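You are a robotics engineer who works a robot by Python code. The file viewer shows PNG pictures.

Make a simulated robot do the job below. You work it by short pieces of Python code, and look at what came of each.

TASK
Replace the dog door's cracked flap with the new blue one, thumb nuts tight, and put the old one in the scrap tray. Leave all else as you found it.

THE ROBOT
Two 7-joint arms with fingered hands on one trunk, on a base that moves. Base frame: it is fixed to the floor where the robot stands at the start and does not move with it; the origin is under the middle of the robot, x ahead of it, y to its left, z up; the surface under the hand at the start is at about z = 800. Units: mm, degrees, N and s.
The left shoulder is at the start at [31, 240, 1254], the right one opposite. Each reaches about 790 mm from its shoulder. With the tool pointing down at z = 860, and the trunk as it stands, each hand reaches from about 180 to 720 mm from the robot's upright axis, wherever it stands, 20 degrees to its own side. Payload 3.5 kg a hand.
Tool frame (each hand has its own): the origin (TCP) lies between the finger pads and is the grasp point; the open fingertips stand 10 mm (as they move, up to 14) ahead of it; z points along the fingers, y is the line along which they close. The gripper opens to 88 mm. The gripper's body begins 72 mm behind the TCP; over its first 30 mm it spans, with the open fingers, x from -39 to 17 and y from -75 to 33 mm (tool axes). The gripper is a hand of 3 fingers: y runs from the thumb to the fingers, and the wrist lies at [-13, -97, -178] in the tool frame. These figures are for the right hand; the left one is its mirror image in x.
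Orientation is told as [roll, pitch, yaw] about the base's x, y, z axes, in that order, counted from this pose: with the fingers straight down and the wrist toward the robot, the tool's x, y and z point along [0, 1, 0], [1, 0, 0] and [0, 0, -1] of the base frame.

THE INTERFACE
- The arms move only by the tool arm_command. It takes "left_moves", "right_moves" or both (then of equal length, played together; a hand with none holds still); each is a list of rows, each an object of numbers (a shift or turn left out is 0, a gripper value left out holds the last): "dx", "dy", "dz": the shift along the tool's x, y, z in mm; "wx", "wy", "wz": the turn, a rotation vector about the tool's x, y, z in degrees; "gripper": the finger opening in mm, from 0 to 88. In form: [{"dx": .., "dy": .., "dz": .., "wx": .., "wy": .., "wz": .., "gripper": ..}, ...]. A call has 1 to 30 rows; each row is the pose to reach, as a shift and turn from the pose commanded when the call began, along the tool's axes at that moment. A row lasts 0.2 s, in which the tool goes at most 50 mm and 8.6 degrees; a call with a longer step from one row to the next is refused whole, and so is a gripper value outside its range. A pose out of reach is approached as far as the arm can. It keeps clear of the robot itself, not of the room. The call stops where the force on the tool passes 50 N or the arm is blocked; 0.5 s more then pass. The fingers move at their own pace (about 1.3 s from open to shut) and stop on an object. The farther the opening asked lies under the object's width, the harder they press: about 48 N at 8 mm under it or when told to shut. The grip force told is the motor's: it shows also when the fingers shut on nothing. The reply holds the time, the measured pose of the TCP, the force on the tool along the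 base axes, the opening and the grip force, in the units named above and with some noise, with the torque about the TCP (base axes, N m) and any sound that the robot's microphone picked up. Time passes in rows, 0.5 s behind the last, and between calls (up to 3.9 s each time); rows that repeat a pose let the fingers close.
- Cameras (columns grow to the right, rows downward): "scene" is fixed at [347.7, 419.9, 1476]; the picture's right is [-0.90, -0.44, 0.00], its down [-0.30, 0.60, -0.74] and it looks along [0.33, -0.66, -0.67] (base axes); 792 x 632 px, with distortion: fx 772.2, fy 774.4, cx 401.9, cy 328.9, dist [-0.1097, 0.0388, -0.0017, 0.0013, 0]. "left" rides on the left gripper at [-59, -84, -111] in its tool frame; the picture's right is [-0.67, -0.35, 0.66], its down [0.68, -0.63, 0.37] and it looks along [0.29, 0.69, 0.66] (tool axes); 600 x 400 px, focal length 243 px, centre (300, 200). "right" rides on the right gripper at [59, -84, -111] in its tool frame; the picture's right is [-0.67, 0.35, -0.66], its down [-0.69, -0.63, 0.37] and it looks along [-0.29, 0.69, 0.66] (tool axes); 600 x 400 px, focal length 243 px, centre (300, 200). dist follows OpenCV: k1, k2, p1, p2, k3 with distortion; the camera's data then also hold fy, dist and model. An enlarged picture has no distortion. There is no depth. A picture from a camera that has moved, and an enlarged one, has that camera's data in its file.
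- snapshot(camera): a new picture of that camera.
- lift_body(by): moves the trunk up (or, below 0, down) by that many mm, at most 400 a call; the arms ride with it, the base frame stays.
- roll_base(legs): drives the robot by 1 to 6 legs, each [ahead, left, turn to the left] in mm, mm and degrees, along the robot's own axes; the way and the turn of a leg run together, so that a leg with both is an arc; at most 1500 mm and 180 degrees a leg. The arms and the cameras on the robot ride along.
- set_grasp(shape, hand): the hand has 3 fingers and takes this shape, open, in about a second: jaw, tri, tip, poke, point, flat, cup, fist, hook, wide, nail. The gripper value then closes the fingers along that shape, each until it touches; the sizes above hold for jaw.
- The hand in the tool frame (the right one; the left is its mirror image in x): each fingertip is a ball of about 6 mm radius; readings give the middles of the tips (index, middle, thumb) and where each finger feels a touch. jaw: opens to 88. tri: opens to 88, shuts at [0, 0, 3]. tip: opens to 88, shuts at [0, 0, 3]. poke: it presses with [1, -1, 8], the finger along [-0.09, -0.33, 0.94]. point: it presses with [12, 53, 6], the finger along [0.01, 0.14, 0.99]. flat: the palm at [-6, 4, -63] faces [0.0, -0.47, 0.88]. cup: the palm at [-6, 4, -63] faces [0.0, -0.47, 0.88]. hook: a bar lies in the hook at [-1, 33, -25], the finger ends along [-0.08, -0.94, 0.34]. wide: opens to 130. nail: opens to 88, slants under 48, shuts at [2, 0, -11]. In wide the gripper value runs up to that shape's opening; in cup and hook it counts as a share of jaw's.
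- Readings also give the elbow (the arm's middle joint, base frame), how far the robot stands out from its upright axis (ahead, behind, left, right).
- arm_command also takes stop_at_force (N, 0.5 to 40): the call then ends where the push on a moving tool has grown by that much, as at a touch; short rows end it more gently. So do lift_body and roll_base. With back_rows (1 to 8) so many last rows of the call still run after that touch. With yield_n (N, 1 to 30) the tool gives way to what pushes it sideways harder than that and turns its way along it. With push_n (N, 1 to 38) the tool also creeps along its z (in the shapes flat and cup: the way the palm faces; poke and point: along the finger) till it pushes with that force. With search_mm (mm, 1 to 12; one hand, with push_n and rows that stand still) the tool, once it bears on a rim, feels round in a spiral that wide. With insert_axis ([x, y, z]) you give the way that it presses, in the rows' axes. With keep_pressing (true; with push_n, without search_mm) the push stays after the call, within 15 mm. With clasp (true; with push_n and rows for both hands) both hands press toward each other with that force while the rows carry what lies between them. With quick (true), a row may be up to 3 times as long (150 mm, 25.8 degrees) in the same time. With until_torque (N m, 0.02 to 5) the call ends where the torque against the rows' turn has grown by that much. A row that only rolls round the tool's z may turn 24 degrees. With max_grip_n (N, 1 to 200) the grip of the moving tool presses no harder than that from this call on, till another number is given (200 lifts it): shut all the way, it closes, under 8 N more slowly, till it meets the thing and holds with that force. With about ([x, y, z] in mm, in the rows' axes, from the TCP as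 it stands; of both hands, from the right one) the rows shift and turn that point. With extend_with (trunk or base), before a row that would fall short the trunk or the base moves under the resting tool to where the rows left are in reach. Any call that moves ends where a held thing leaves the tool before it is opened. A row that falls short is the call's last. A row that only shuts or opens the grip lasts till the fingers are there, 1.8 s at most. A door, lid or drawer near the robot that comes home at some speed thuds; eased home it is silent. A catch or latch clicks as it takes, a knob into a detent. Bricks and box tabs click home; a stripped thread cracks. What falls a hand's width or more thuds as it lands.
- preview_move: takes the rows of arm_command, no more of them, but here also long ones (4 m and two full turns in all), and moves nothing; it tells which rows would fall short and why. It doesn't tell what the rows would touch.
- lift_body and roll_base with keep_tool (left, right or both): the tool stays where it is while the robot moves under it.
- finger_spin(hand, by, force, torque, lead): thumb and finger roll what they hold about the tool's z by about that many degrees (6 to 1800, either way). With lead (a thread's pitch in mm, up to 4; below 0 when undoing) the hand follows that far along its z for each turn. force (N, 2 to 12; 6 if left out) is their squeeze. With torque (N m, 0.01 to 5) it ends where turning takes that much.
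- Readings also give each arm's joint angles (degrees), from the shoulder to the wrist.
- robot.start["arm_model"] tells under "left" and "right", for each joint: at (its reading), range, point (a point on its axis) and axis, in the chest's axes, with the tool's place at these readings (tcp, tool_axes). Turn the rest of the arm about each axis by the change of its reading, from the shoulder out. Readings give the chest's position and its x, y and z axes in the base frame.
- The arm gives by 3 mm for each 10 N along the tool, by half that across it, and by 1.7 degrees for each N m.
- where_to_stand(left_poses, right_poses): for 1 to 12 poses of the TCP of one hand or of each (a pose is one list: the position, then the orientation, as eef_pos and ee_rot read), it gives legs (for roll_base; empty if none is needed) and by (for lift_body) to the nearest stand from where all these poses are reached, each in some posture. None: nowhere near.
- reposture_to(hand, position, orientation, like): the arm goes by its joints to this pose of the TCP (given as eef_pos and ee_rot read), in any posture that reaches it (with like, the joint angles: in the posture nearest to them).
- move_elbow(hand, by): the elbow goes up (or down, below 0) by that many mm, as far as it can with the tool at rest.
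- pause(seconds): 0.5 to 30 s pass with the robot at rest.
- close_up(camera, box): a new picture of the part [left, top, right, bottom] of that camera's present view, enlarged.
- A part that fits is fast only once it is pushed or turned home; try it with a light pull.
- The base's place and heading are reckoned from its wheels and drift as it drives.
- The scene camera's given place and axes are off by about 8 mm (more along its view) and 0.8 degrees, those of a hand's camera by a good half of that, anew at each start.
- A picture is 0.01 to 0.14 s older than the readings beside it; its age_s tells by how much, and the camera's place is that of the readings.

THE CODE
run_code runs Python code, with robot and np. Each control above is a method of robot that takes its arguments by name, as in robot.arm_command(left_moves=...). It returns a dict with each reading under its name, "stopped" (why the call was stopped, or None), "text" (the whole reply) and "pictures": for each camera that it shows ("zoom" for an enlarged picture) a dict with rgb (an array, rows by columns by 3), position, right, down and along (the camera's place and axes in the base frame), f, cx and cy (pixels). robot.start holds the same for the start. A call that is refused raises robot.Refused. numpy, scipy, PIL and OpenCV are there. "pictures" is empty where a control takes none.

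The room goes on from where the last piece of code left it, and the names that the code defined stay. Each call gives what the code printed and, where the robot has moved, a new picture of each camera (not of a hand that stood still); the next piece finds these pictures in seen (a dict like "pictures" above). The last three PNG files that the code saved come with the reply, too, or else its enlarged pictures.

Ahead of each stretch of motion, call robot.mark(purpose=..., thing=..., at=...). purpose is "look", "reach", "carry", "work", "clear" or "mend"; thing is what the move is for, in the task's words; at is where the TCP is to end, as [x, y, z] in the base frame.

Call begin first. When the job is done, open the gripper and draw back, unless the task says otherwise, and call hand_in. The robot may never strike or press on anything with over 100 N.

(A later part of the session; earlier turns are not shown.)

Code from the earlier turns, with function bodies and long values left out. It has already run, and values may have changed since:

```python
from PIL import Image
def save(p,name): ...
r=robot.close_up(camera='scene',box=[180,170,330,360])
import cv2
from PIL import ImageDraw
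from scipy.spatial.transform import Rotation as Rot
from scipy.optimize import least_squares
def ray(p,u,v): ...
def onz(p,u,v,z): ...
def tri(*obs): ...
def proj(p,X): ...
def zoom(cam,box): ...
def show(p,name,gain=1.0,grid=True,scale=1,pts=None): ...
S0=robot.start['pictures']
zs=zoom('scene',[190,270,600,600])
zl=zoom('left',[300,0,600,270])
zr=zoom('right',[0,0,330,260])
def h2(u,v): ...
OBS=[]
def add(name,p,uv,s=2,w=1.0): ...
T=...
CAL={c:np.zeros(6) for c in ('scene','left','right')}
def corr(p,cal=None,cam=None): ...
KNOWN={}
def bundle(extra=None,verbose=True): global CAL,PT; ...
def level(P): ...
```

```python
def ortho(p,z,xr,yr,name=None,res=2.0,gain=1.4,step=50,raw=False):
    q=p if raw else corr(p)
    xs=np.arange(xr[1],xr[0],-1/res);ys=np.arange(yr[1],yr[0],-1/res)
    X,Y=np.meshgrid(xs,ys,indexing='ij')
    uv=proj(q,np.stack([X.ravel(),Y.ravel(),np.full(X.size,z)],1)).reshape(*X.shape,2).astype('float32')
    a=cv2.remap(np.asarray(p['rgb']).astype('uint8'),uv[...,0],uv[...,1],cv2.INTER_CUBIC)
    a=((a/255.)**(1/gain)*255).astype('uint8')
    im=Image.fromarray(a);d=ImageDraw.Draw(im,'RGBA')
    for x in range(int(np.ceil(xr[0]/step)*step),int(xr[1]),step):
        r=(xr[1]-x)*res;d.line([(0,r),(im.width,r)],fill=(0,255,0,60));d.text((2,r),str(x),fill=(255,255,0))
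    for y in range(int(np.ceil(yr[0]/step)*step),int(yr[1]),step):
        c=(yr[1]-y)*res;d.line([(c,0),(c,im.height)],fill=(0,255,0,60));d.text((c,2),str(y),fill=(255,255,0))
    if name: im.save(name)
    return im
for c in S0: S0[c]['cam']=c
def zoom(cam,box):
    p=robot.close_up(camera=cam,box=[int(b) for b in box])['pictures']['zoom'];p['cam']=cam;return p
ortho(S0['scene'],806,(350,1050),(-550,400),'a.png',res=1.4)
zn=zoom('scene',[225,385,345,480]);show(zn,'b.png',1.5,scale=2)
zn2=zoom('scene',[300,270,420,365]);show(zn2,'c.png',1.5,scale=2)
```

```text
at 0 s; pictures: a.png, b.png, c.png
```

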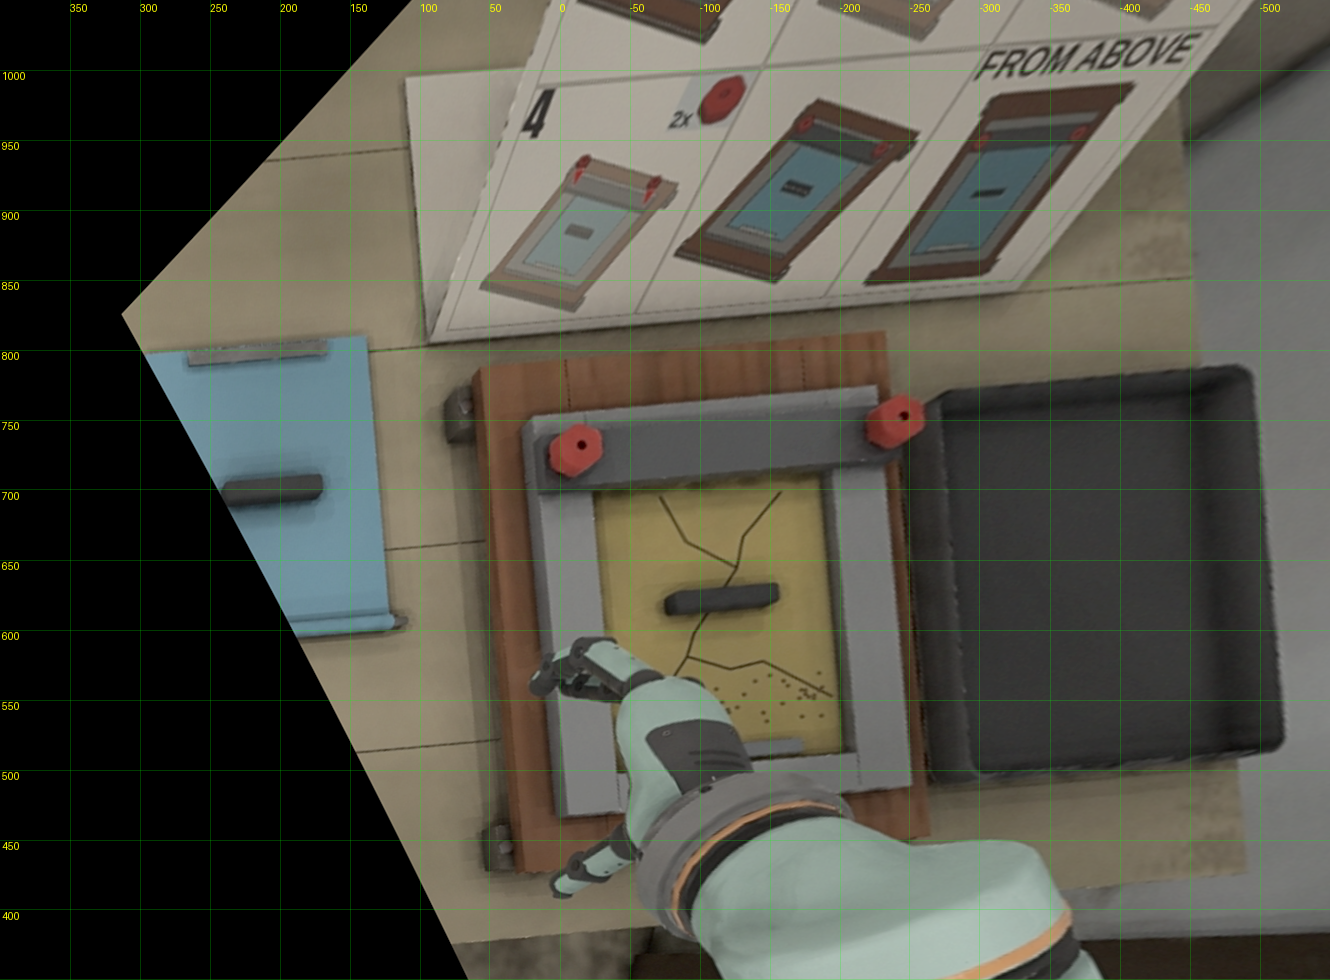

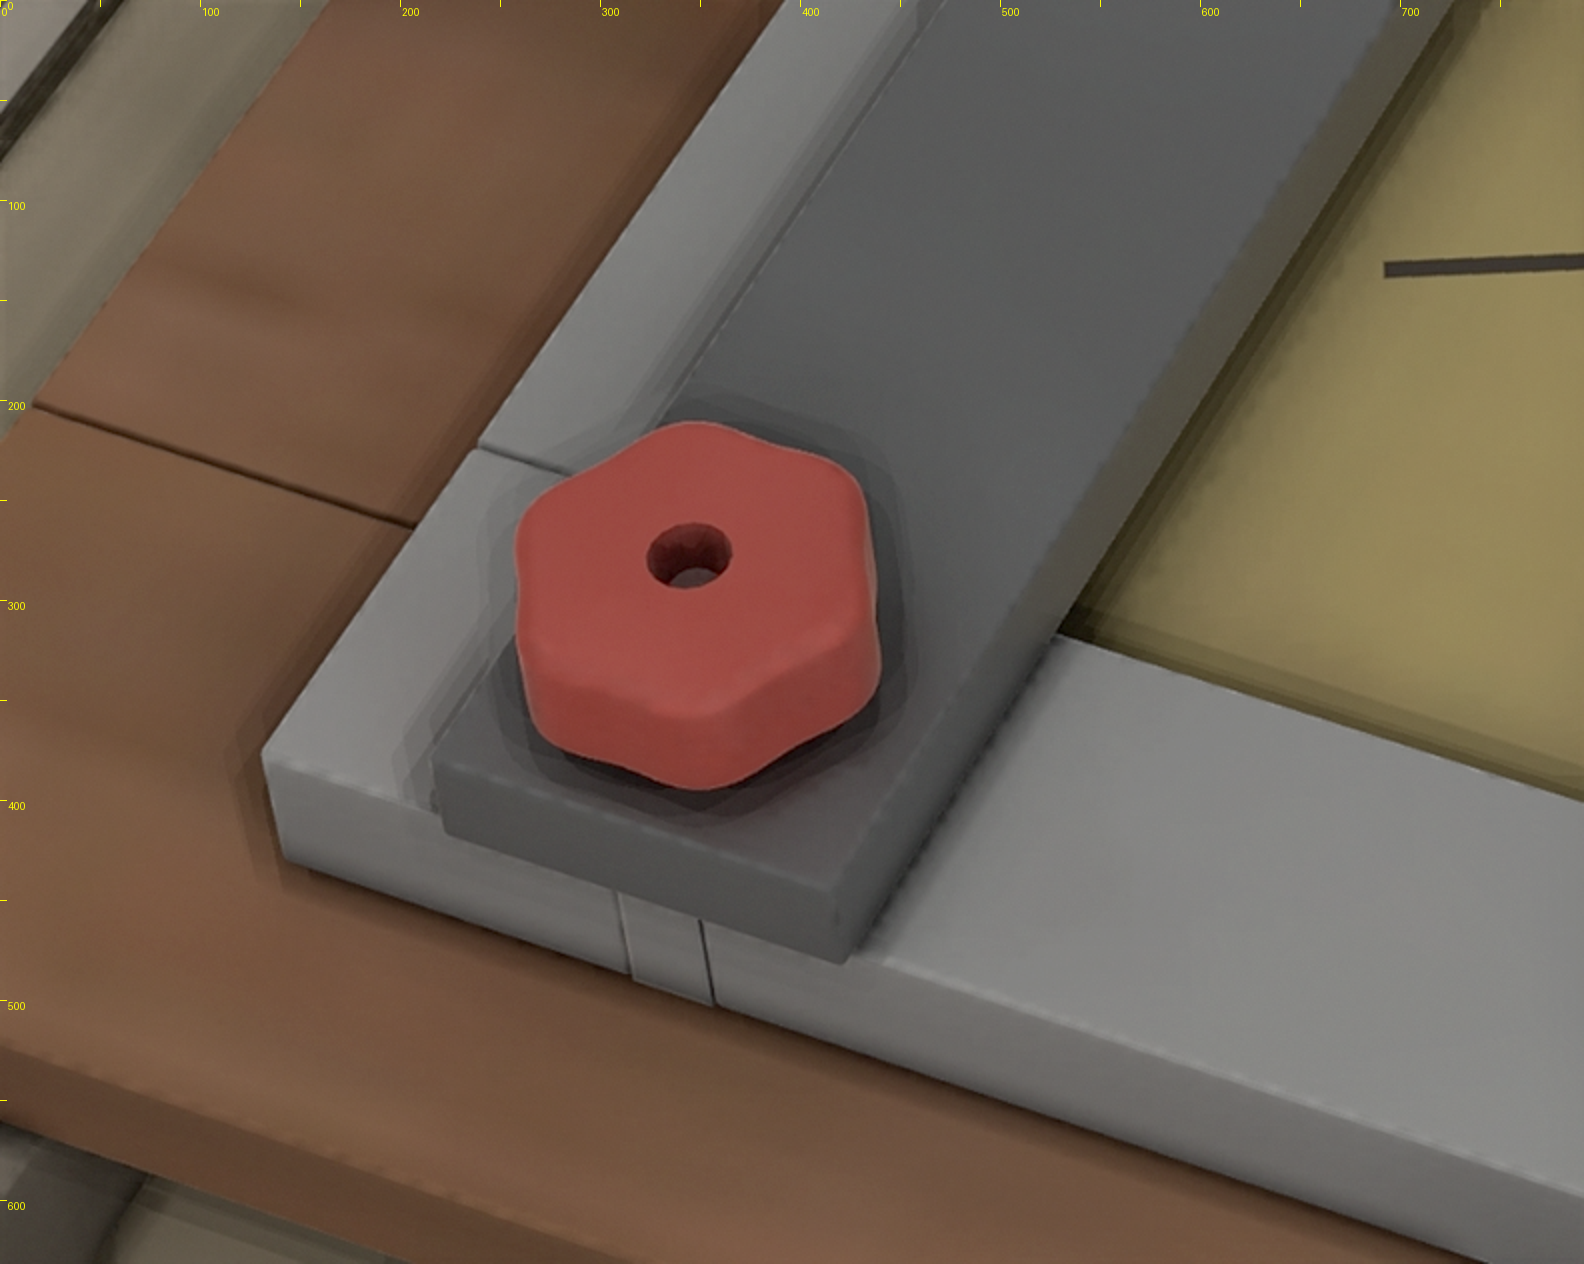

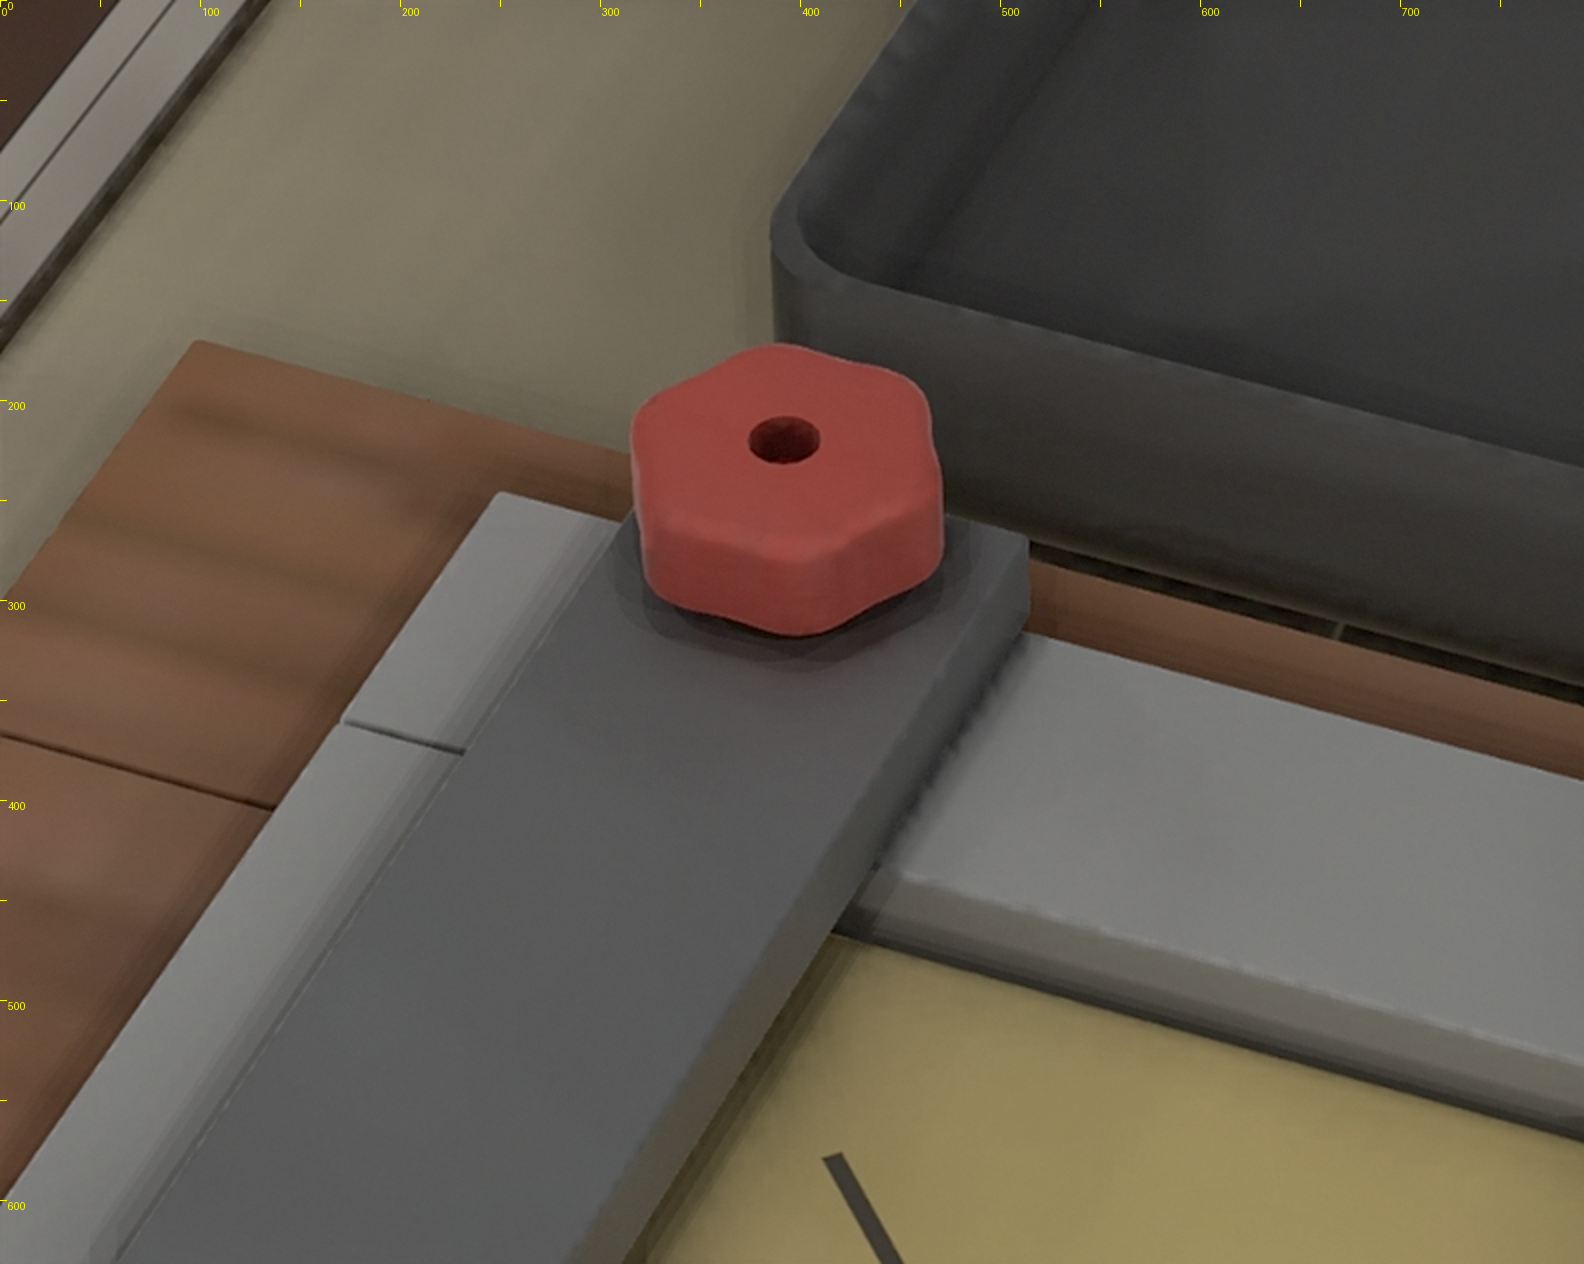

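```python
def P2(p,uv,z,s=2): return onz(corr(p),(uv[0]+.5)/s-.5,(uv[1]+.5)/s-.5,z)
def height(p,top,bot,zknown,which='bot',s=2):
    # vertical edge: one end's z known
    q=corr(p)
    A=P2(p,bot if which=='bot' else top,zknown,s)
    t=top if which=='bot' else bot
    o,d=ray(q,(t[0]+.5)/s-.5,(t[1]+.5)/s-.5)
    M=np.array([d,[0,0,-1.]]).T
    k=np.linalg.lstsq(M,A-o,rcond=None)[0]
    return A,zknown+k[1]
print('bar corner',height(zn,(832,888),(843,964),850.5),height(zn,(434,760),(446,831),850.5))
print('frame',height(zn,(263,757),(287,861),850.5,'top'))
print('nutL hole',P2(zn,(689,556),876.8),P2(zn,(646,556),876.8),P2(zn,(733,556),876.8))
for uv in [(695,423),(855,470),(862,622),(690,712),(528,652),(522,512)]: print(P2(zn,uv,876)-P2(zn,(689,556),876.8))
print('nut bottom',height(zn,(690,715),(703,789),876,'top'))
print('nutR',P2(zn2,(785,440),876.8), 'bar far',height(zn2,(1028,540),(1030,610),850.5))
print('frame FL',P2(zn,(263,757),850.5),'FR',P2(zn2,(499,493),850.5),'seams',P2(zn,(478,447),850.5),P2(zn2,(343,722),850.5))
print('notch',P2(zn,(632,978),835.5),P2(zn,(715,1005),835.5))
zb=zoom('scene',[20,450,340,632]);show(zb,'a.png',1.4,scale=2)
zlb=zoom('left',[255,135,385,280]);show(zlb,'b.png',1.4,scale=2)
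zh=zoom('scene',[345,355,465,450]);show(zh,'c.png',1.6,scale=2)
```

```text
bar corner (array([673.05,  43.59, 850.5 ]), np.float64(859.9148047714048)) (array([708.09,  46.65, 850.5 ]), np.float64(859.2487894585673))
frame (array([725.28,  47.03, 850.5 ]), np.float64(837.3328087787819))
nutL hole [691.82  31.75 876.8 ] [694.79  33.26 876.8 ] [688.78  30.22 876.8 ]
[  7.57 -12.12  -0.8 ]
[ -6.27 -13.71  -0.8 ]
[-15.11  -1.    -0.8 ]
[-8.22 12.42 -0.8 ]
[ 6.16 13.09 -0.8 ]
[14.52  1.61 -0.8 ]
nut bottom (array([683.44,  44.42, 876.  ]), np.float64(867.0670569251506))
nutR [ 710.1  -173.98  876.8 ] bar far (array([ 693.84, -189.5 ,  850.5 ]), np.float64(859.1113506983038))
frame FL [725.28  47.03 850.5 ] FR [ 745.93 -181.57  850.5 ] seams [728.44  12.5  850.5 ] [ 742.58 -147.51  850.5 ]
notch [694.93  43.16 835.5 ] [687.55  42.42 835.5 ]
at 0 s; pictures: a.png, b.png, c.png
```

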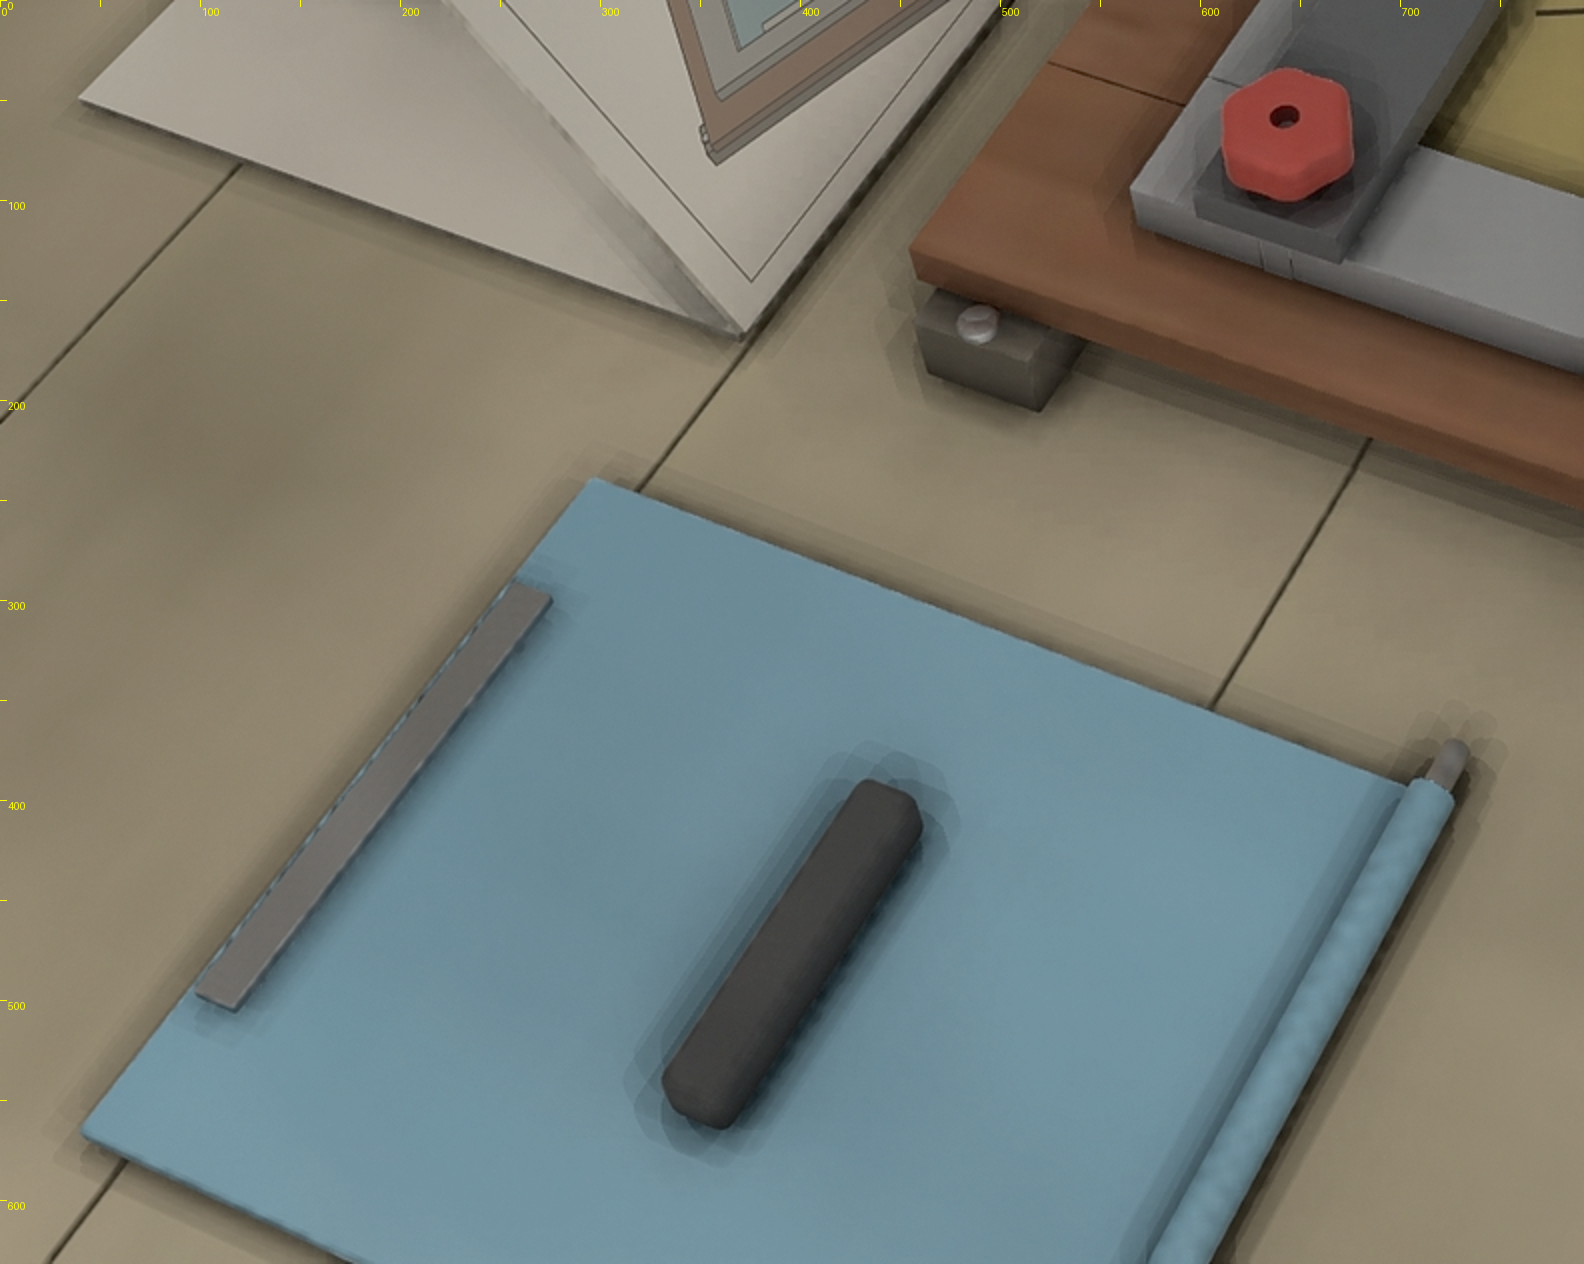

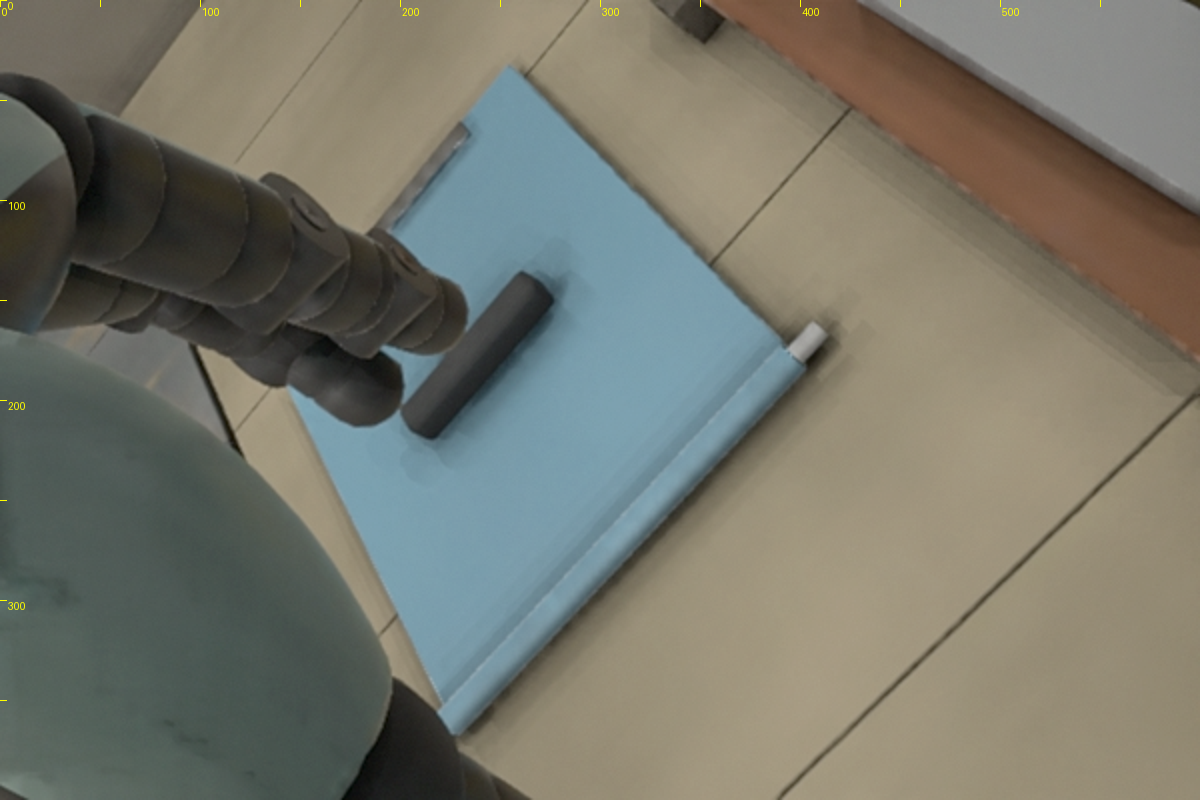

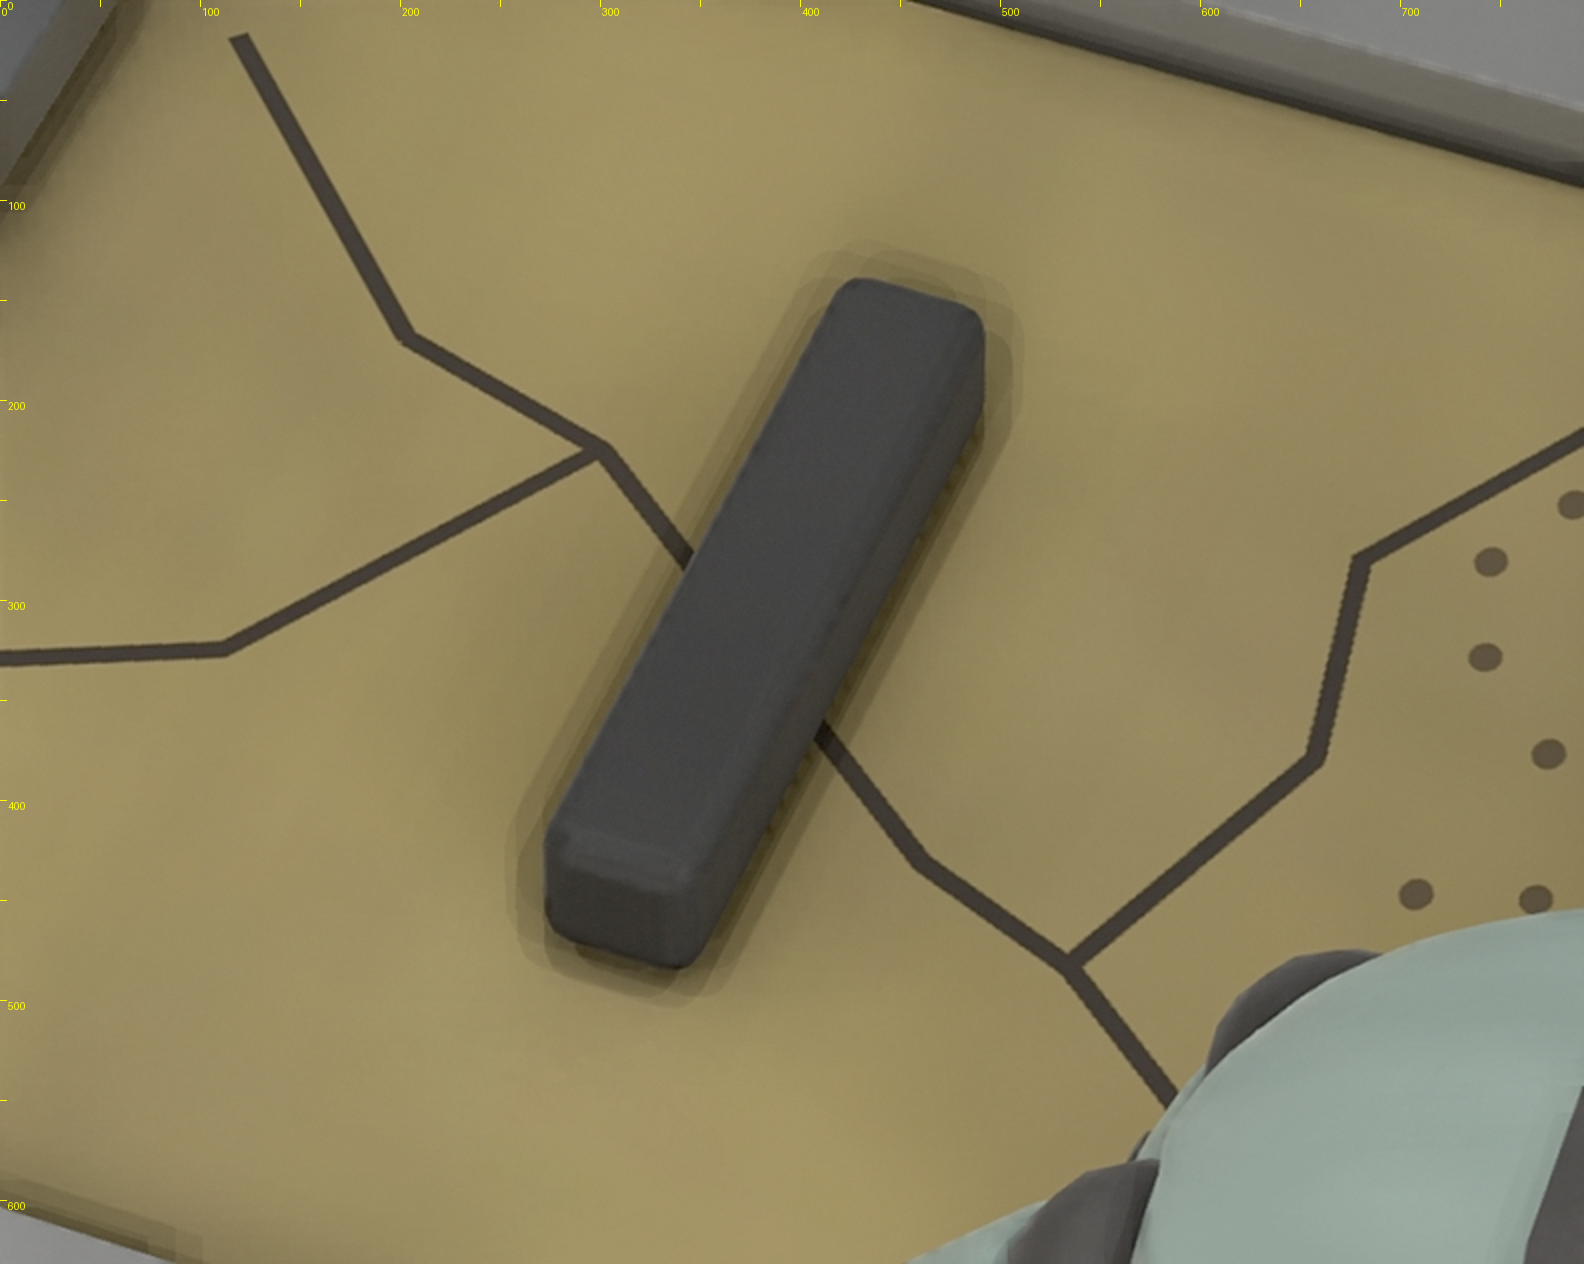

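```python
for n,a,b in [('blueFR',(595,478),(510,65)),('blueSl',(1412,785),(785,345)),('blk',(1040,410),(706,42)),('bmag',(551,600),(470,135))]:
    add(n,zb,a,w=.5);add(n,zlb,b,w=.5)
add('bluepin',zb,(1455,745),w=.5);add('bluepin',zlb,(820,328),w=.5)
bundle(level)
for n in ['blueFR','blueSl','blk','bmag','bluepin','nutL','nutR','fNL','fNR','jn']: print(n,PT[n])
print('handle',height(zh,(690,880),(686,968),842.4))
for uv in [(555,830),(700,868),(845,280),(980,315)]: print(P2(zh,uv,856))
for uv in [(665,1075),(725,1095),(862,780),(915,798)]: print(P2(zb,uv,824))
print(P2(zb,(82,1130),810),P2(zb,(595,478),810))
def W(l=None,r=None):
    kw={}
    if l: kw['left_poses']=l
    if r: kw['right_poses']=r
    o=robot.where_to_stand(**kw); return o['text']
base_l=[[692,32,870,0,0,0],[700,-71,855,0,0,5],[520,200,812,0,0,0]]
base_r=[[710,-174,870,0,0,0],[600,-82,850,0,0,5],[630,-370,825,0,0,5]]
print(W(base_l,base_r))
print(W(base_l+[[697,212,820,0,0,5],[600,-82,850,0,0,-175]],base_r))
print(W(base_l+[[697,212,820,0,0,-175],[600,-82,850,0,0,5]],base_r))
print(W(base_l+[[697,212,820,0,0,95],[600,-82,850,0,0,-85]],base_r))
print(W(base_l+[[697,212,820,0,0,-85],[600,-82,850,0,0,95]],base_r))
```

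```text
{'scene': array([-8.46,  2.28, -2.37, -0.29, -0.23, -0.45]), 'left': array([ 2.29, -2.02, -1.33,  0.09, -0.38, -0.19]), 'right': array([-1.27, -0.22, -1.49, -0.15,  0.04,  0.06])} cost 12.4232312773031
blueFR [808.81 139.41 806.95]
blueSl [609.54 122.89 809.01]
blk [734.6   79.46 804.03]
bmag [794.62 168.41 809.21]
bluepin [605.47 111.93 810.77]
nutL [692.13  31.62 876.79]
nutR [ 710.38 -173.89  876.78]
fNL [459.75  22.35 850.43]
fNR [ 480.79 -206.2   850.32]
jn [568.91 -63.15 842.03]
handle (array([595.93, -47.92, 842.4 ]), np.float64(853.2640158136948))
[606.59 -45.77 856.  ]
[594.42 -47.46 856.  ]
[ 612.9  -111.02  856.  ]
[ 600.94 -112.49  856.  ]
[695.91 243.14 824.  ]
[683.42 241.15 824.  ]
[701.56 178.08 824.  ]
[689.73 176.51 824.  ]
[793.77 296.84 810.  ] [806.63 140.81 810.  ]
legs: [[150.0, -75.0, 0.0]]
by: -100.0
legs: [[150.0, -150.0, 0.0]]
by: -200.0
legs: [[150.0, -150.0, 0.0]]
by: -200.0
legs: [[150.0, -150.0, 0.0]]
by: -200.0
legs: [[150.0, -150.0, 0.0]]
by: -200.0
at 0 s; pictures: scene
```

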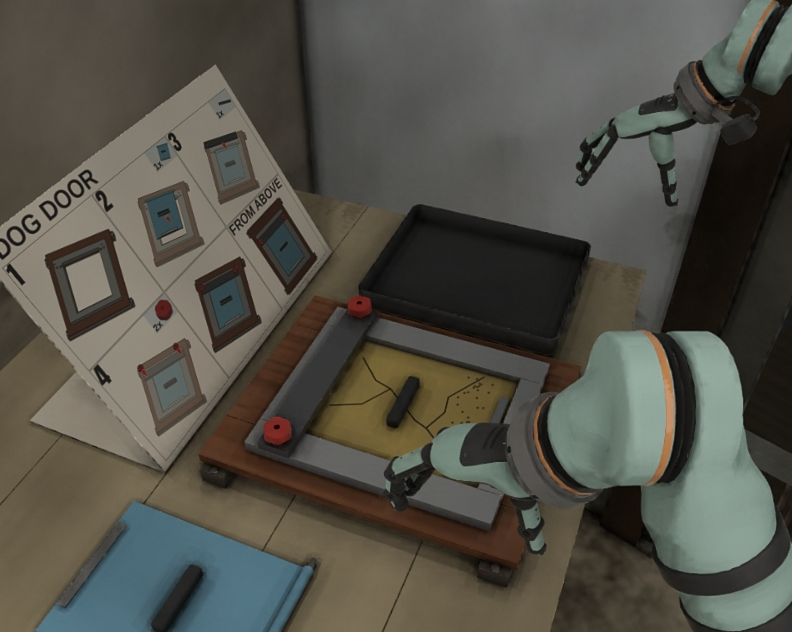

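```python
R0=np.array([[0,1,0],[1,0,0],[0,0,-1.]]).T
def Rm(rpy): return Rot.from_euler('xyz',rpy,degrees=True).as_matrix()@R0
AM=robot.start['arm_model']
def fk(h,q,full=False):
    m=AM[h];R=np.eye(3);t=np.zeros(3);pts=[]
    for i in range(7):
        a=np.array(m['axis'][i]);a/=np.linalg.norm(a);p=np.array(m['point'][i])
        pts.append(R@p+t)
        Ri=Rot.from_rotvec(a*np.radians(q[i]-m['at'][i])).as_matrix()
        t=R@(p-Ri@p)+t;R=R@Ri
    o=(R@np.array(m['tcp'])+t,R@np.array(m['tool_axes']).T)
    return o+(pts,) if full else o
def ik(h,pos,R,q0,cp,cR,wq=0.02):
    lo,hi=np.array(AM[h]['range']).T
    pc=cR.T@(np.array(pos)-cp);Rc=cR.T@R
    def f(q):
        p,Rr=fk(h,q)
        return np.r_[p-pc,np.degrees(Rot.from_matrix(Rr@Rc.T).as_rotvec())*3,(q-q0)*wq]
    s=least_squares(f,np.clip(q0,lo+4,hi-4),bounds=(lo+3,hi-3),max_nfev=40)
    return s.x,np.linalg.norm(s.fun[:6])
cp0=np.array(robot.start['chest position']);cR0=np.array(robot.start['chest axes']).T
def path(h,ws,cp,cR,n=6,q=None):
    q=np.array(AM[h]['at']) if q is None else q;out=[]
    for a,b in zip(ws[:-1],ws[1:]):
        worst=0
        for t in np.linspace(0,1,n+1)[1:]:
            w=np.array(a)*(1-t)+np.array(b)*t
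            q,e=ik(h,w[:3],Rm(w[3:]),q,cp,cR);worst=max(worst,e)
        out.append((round(worst,1),q.round().astype(int).tolist()))
    return out
for sh in ([150,-75,-100],[180,-75,-200],[200,0,-200]):
    cp=cp0+sh
    st=[448+sh[0],131+sh[1],1010,0,0,0]
    print(sh)
    for nm,ws in {'5>-175':[st,[697,212,820,0,0,5],[650,80,920,0,0,-85],[600,-82,850,0,0,-175]],
                  '5>185':[st,[697,212,820,0,0,5],[650,80,920,0,0,95],[600,-82,850,0,0,185]],
                  '-175>5':[st,[650,212,900,0,0,-85],[697,212,820,0,0,-175],[650,80,920,0,0,-85],[600,-82,850,0,0,5]]}.items():
        print(' ',nm,path('left',ws,cp,cR0))
```

```text
[150, -75, -100]
  5>-175 [(np.float64(0.0), [26, 12, 7, 92, 36, -95, 35]), (np.float64(0.0), [44, 22, -5, 85, 111, -130, -6]), (np.float64(0.0), [70, -3, -31, 34, 134, -161, -60])]
  5>185 [(np.float64(0.0), [26, 12, 7, 92, 36, -95, 35]), (np.float64(18.3), [50, -20, 13, 78, 8, -161, 151]), (np.float64(136.5), [105, -20, 144, 65, -60, -111, 169])]
  -175>5 [(np.float64(2.8), [42, 21, 19, 77, 123, -161, -4]), (np.float64(23.7), [72, 20, -28, 11, 103, -142, -120]), (np.float64(79.9), [81, 17, -7, 5, 108, -128, -42]), (np.float64(140.9), [88, -20, -88, 5, 100, -99, 85])]
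[180, -75, -200]
  5>-175 [(np.float64(24.3), [34, 2, 20, 108, 42, -125, 37]), (np.float64(0.0), [50, 23, 0, 96, 136, -155, 27]), (np.float64(5.4), [80, 17, -59, 63, 161, -141, -54])]
  5>185 [(np.float64(24.3), [34, 2, 20, 108, 42, -125, 37]), (np.float64(61.7), [51, -20, 7, 95, -1, -161, 134]), (np.float64(291.9), [4, -20, -19, 122, 12, -120, 169])]
  -175>5 [(np.float64(59.0), [105, -3, 115, 90, -4, -161, -75]), (np.float64(0.0), [90, 5, 111, 35, -31, -161, -129]), (np.float64(0.0), [122, -17, 131, 97, -26, -135, -84]), (np.float64(147.2), [103, -20, 144, 5, -107, -116, 81])]
[200, 0, -200]
  5>-175 [(np.float64(26.2), [31, -1, 7, 113, 39, -129, 50]), (np.float64(0.0), [51, 13, -4, 100, 129, -155, 34]), (np.float64(0.0), [78, -2, -43, 49, 160, -161, -36])]
  5>185 [(np.float64(26.2), [31, -1, 7, 113, 39, -129, 50]), (np.float64(97.5), [41, -20, -12, 101, 6, -161, 145]), (np.float64(309.7), [-16, -20, -31, 126, 18, -94, 169])]
  -175>5 [(np.float64(56.6), [43, 29, 4, 99, 143, -157, 25]), (np.float64(15.1), [76, 40, -68, 59, 161, -144, -82]), (np.float64(12.0), [65, 47, -41, 101, 122, -93, 3]), (np.float64(0.0), [85, 16, -74, 104, 92, -128, 150])]
at 0 s; pictures: none, as the robot has not moved
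```

```python
def ikm(h,pos,rpy,q0,cp,cR):
    lo,hi=np.array(AM[h]['range']).T
    pc=cR.T@(np.array(pos)-cp);Rc=cR.T@Rm(rpy)
    def f(q):
        p,Rr=fk(h,q); m=np.minimum(q-lo,hi-q)
        return np.r_[p-pc,np.degrees(Rot.from_matrix(Rr@Rc.T).as_rotvec())*3,np.maximum(0,40-m)**2*0.002]
    s=least_squares(f,np.clip(q0,lo+2,hi-2),bounds=(lo+1,hi-1),max_nfev=30)
    q=s.x;e=np.linalg.norm(s.fun[:6])
    return (np.minimum(q-lo,hi-q).min() if e<1.5 else -e),q
import itertools,time
t=time.time();res=[]
for bx,by,hd,dz in itertools.product([150,200],[-100,-50,0],[0,-12],[0,-100]):
    Rz=Rot.from_euler('z',hd,degrees=True).as_matrix()
    cp=Rz@cp0+[bx,by,dz];cR=Rz@cR0
    m=[ikm('left',[600,-82,850],[0,0,-175],np.array([70,-3,-31,34,134,-150,-60.]),cp,cR)[0],
       ikm('left',[693,210,815],[0,0,5],np.array([26,12,7,92,36,-95,35.]),cp,cR)[0],
       ikm('left',[692,32,870],[0,0,-10],np.array([26,12,7,92,36,-95,35.]),cp,cR)[0],
       ikm('right',[710,-174,870],[0,0,10],np.array([53,50,-40,90,69,-61,78.]),cp,cR)[0]]
    print(bx,by,hd,dz,np.round(m))
print(time.time()-t)
```

```text
150 -100 0 0 [-6. 37. 36. 49.]
150 -100 0 -100 [18. 40. 38. 55.]
150 -100 -12 0 [35. 39. 39. 36.]
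150 -100 -12 -100 [16. 41. 35. 45.]
150 -50 0 0 [-20.  39.  34.  55.]
150 -50 0 -100 [18. 40. 36. 52.]
150 -50 -12 0 [32. 39. 38. 41.]
150 -50 -12 -100 [19. 39. 38. 50.]
150 0 0 0 [-35.  37.  35.  61.]
150 0 0 -100 [-15.  38.  36.  50.]
150 0 -12 0 [-6. 38. 36. 47.]
150 0 -12 -100 [24. 38. 36. 54.]
200 -100 0 0 [31. 37. 37. 52.]
200 -100 0 -100 [17. 39. 35. 42.]
200 -100 -12 0 [35. 37. 35. 40.]
200 -100 -12 -100 [19. 30. 24. 49.]
200 -50 0 0 [21. 38. 36. 50.]
200 -50 0 -100 [20. 38. 38. 39.]
200 -50 -12 0 [38. 36. 38. 46.]
200 -50 -12 -100 [21. 28. 27. 52.]
200 0 0 0 [-10.  37.  35.  48.]
200 0 0 -100 [19. 38. 37. 37.]
200 0 -12 0 [30. 36. 37. 51.]
200 0 -12 -100 [24. 27. 31. 50.]
9.844945192337036
at 0 s; pictures: none, as the robot has not moved
```

```python
print('wall foot',[onz(corr(S0['scene']),u,v,0).round() for u,v in [(605,530),(640,548),(650,560)]])
print('right cam wall foot',[onz(corr(S0['right']),u,v,0).round() for u,v in [(165,385),(195,348),(130,325),(0,399)]])
print('table corners',[onz(corr(S0['right']),u,v,804).round() for u,v in [(265,376),(0,250)]],[onz(corr(S0['left']),u,v,804).round() for u,v in [(456,399),(599,287),(335,399),(290,300),(215,148)]])
print('left floor',[onz(corr(S0['left']),u,v,0).round() for u,v in [(599,399)]])
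show(S0['right'],'a.png',1.8,scale=2);show(S0['left'],'b.png',1.6,scale=2)
```

```text
wall foot [array([ 370., -623.,    0.]), array([ 286., -612.,    0.]), array([ 259., -592.,   -0.])]
right cam wall foot [array([ 385., -645.,    0.]), array([ 522., -668.,    0.]), array([ 476., -414.,    0.]), array([ 206., -279.,    0.])]
table corners [array([ 428., -488.,  804.]), array([ 397., -182.,  804.])] [array([356., 166., 804.]), array([374.,  13., 804.]), array([404., 297., 804.]), array([548., 313., 804.]), array([1233.,  414.,  804.])]
left floor [array([212.,  87.,   0.])]
at 0 s; pictures: a.png, b.png
```

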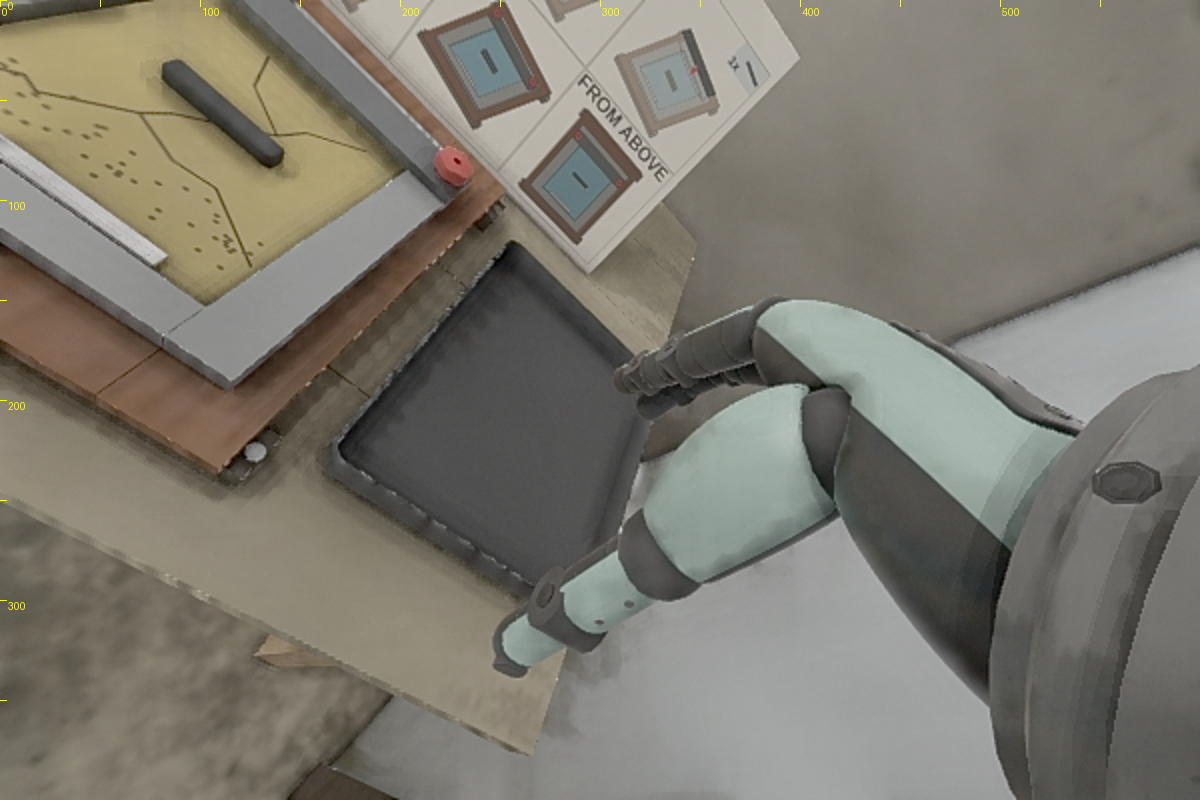

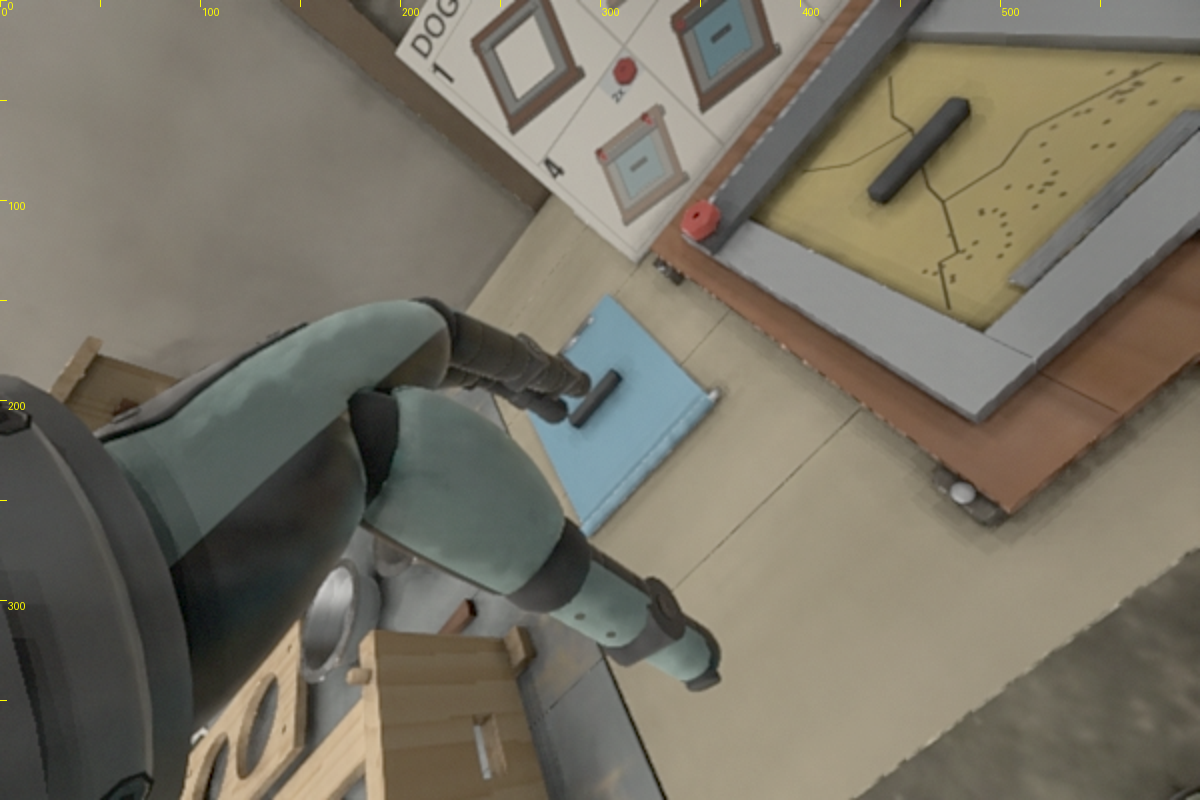

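```python
def az(p,u,v):
    o,d=ray(corr(p),u,v);return o[:2],d[:2]/np.linalg.norm(d[:2])
def cross(a,b):
    k=np.linalg.solve(np.array([a[1],-b[1]]).T,b[0]-a[0]);return a[0]+k[0]*a[1]
for s in [(300,5),(314,185)]:
    for r_ in [(480,170),(598,124),(321,231)]:
        print('corner',cross(az(S0['scene'],*s),az(S0['right'],*r_)).round())
for s in [(665,325),(722,125)]:
    for r_ in [(167,384),(196,399)]:
        print('post',cross(az(S0['scene'],*s),az(S0['right'],*r_)).round())
for uv in [(258,315),(275,395),(187,316),(47,169),(165,310)]:
    print(uv,[onz(corr(S0['left']),*uv,z).round() for z in (800,900,1000)])
z1=zoom('scene',[560,100,792,632]);show(z1,'a.png',2.2)
z2=zoom('left',[0,150,340,400]);show(z2,'b.png',1.5,scale=2)
```

```text
corner [1212. -840.]
corner [1212. -841.]
corner [1204. -828.]
corner [1213. -841.]
corner [1213. -841.]
corner [1205. -829.]
post [ 376. -407.]
post [ 378. -457.]
post [ 385. -562.]
post [ 389. -696.]
(258, 315) [array([570., 396., 800.]), array([506., 295., 900.]), array([ 442.,  193., 1000.])]
(275, 395) [array([447., 400., 800.]), array([421., 297., 900.]), array([ 395.,  194., 1000.])]
(187, 316) [array([704., 637., 800.]), array([598., 460., 900.]), array([ 492.,  283., 1000.])]
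(47, 169) [array([-4330., -3651.,   800.]), array([-2866., -2490.,   900.]), array([-1402., -1330.,  1000.])]
(165, 310) [array([788., 753., 800.]), array([656., 540., 900.]), array([ 524.,  327., 1000.])]
at 0 s; pictures: a.png, b.png
```

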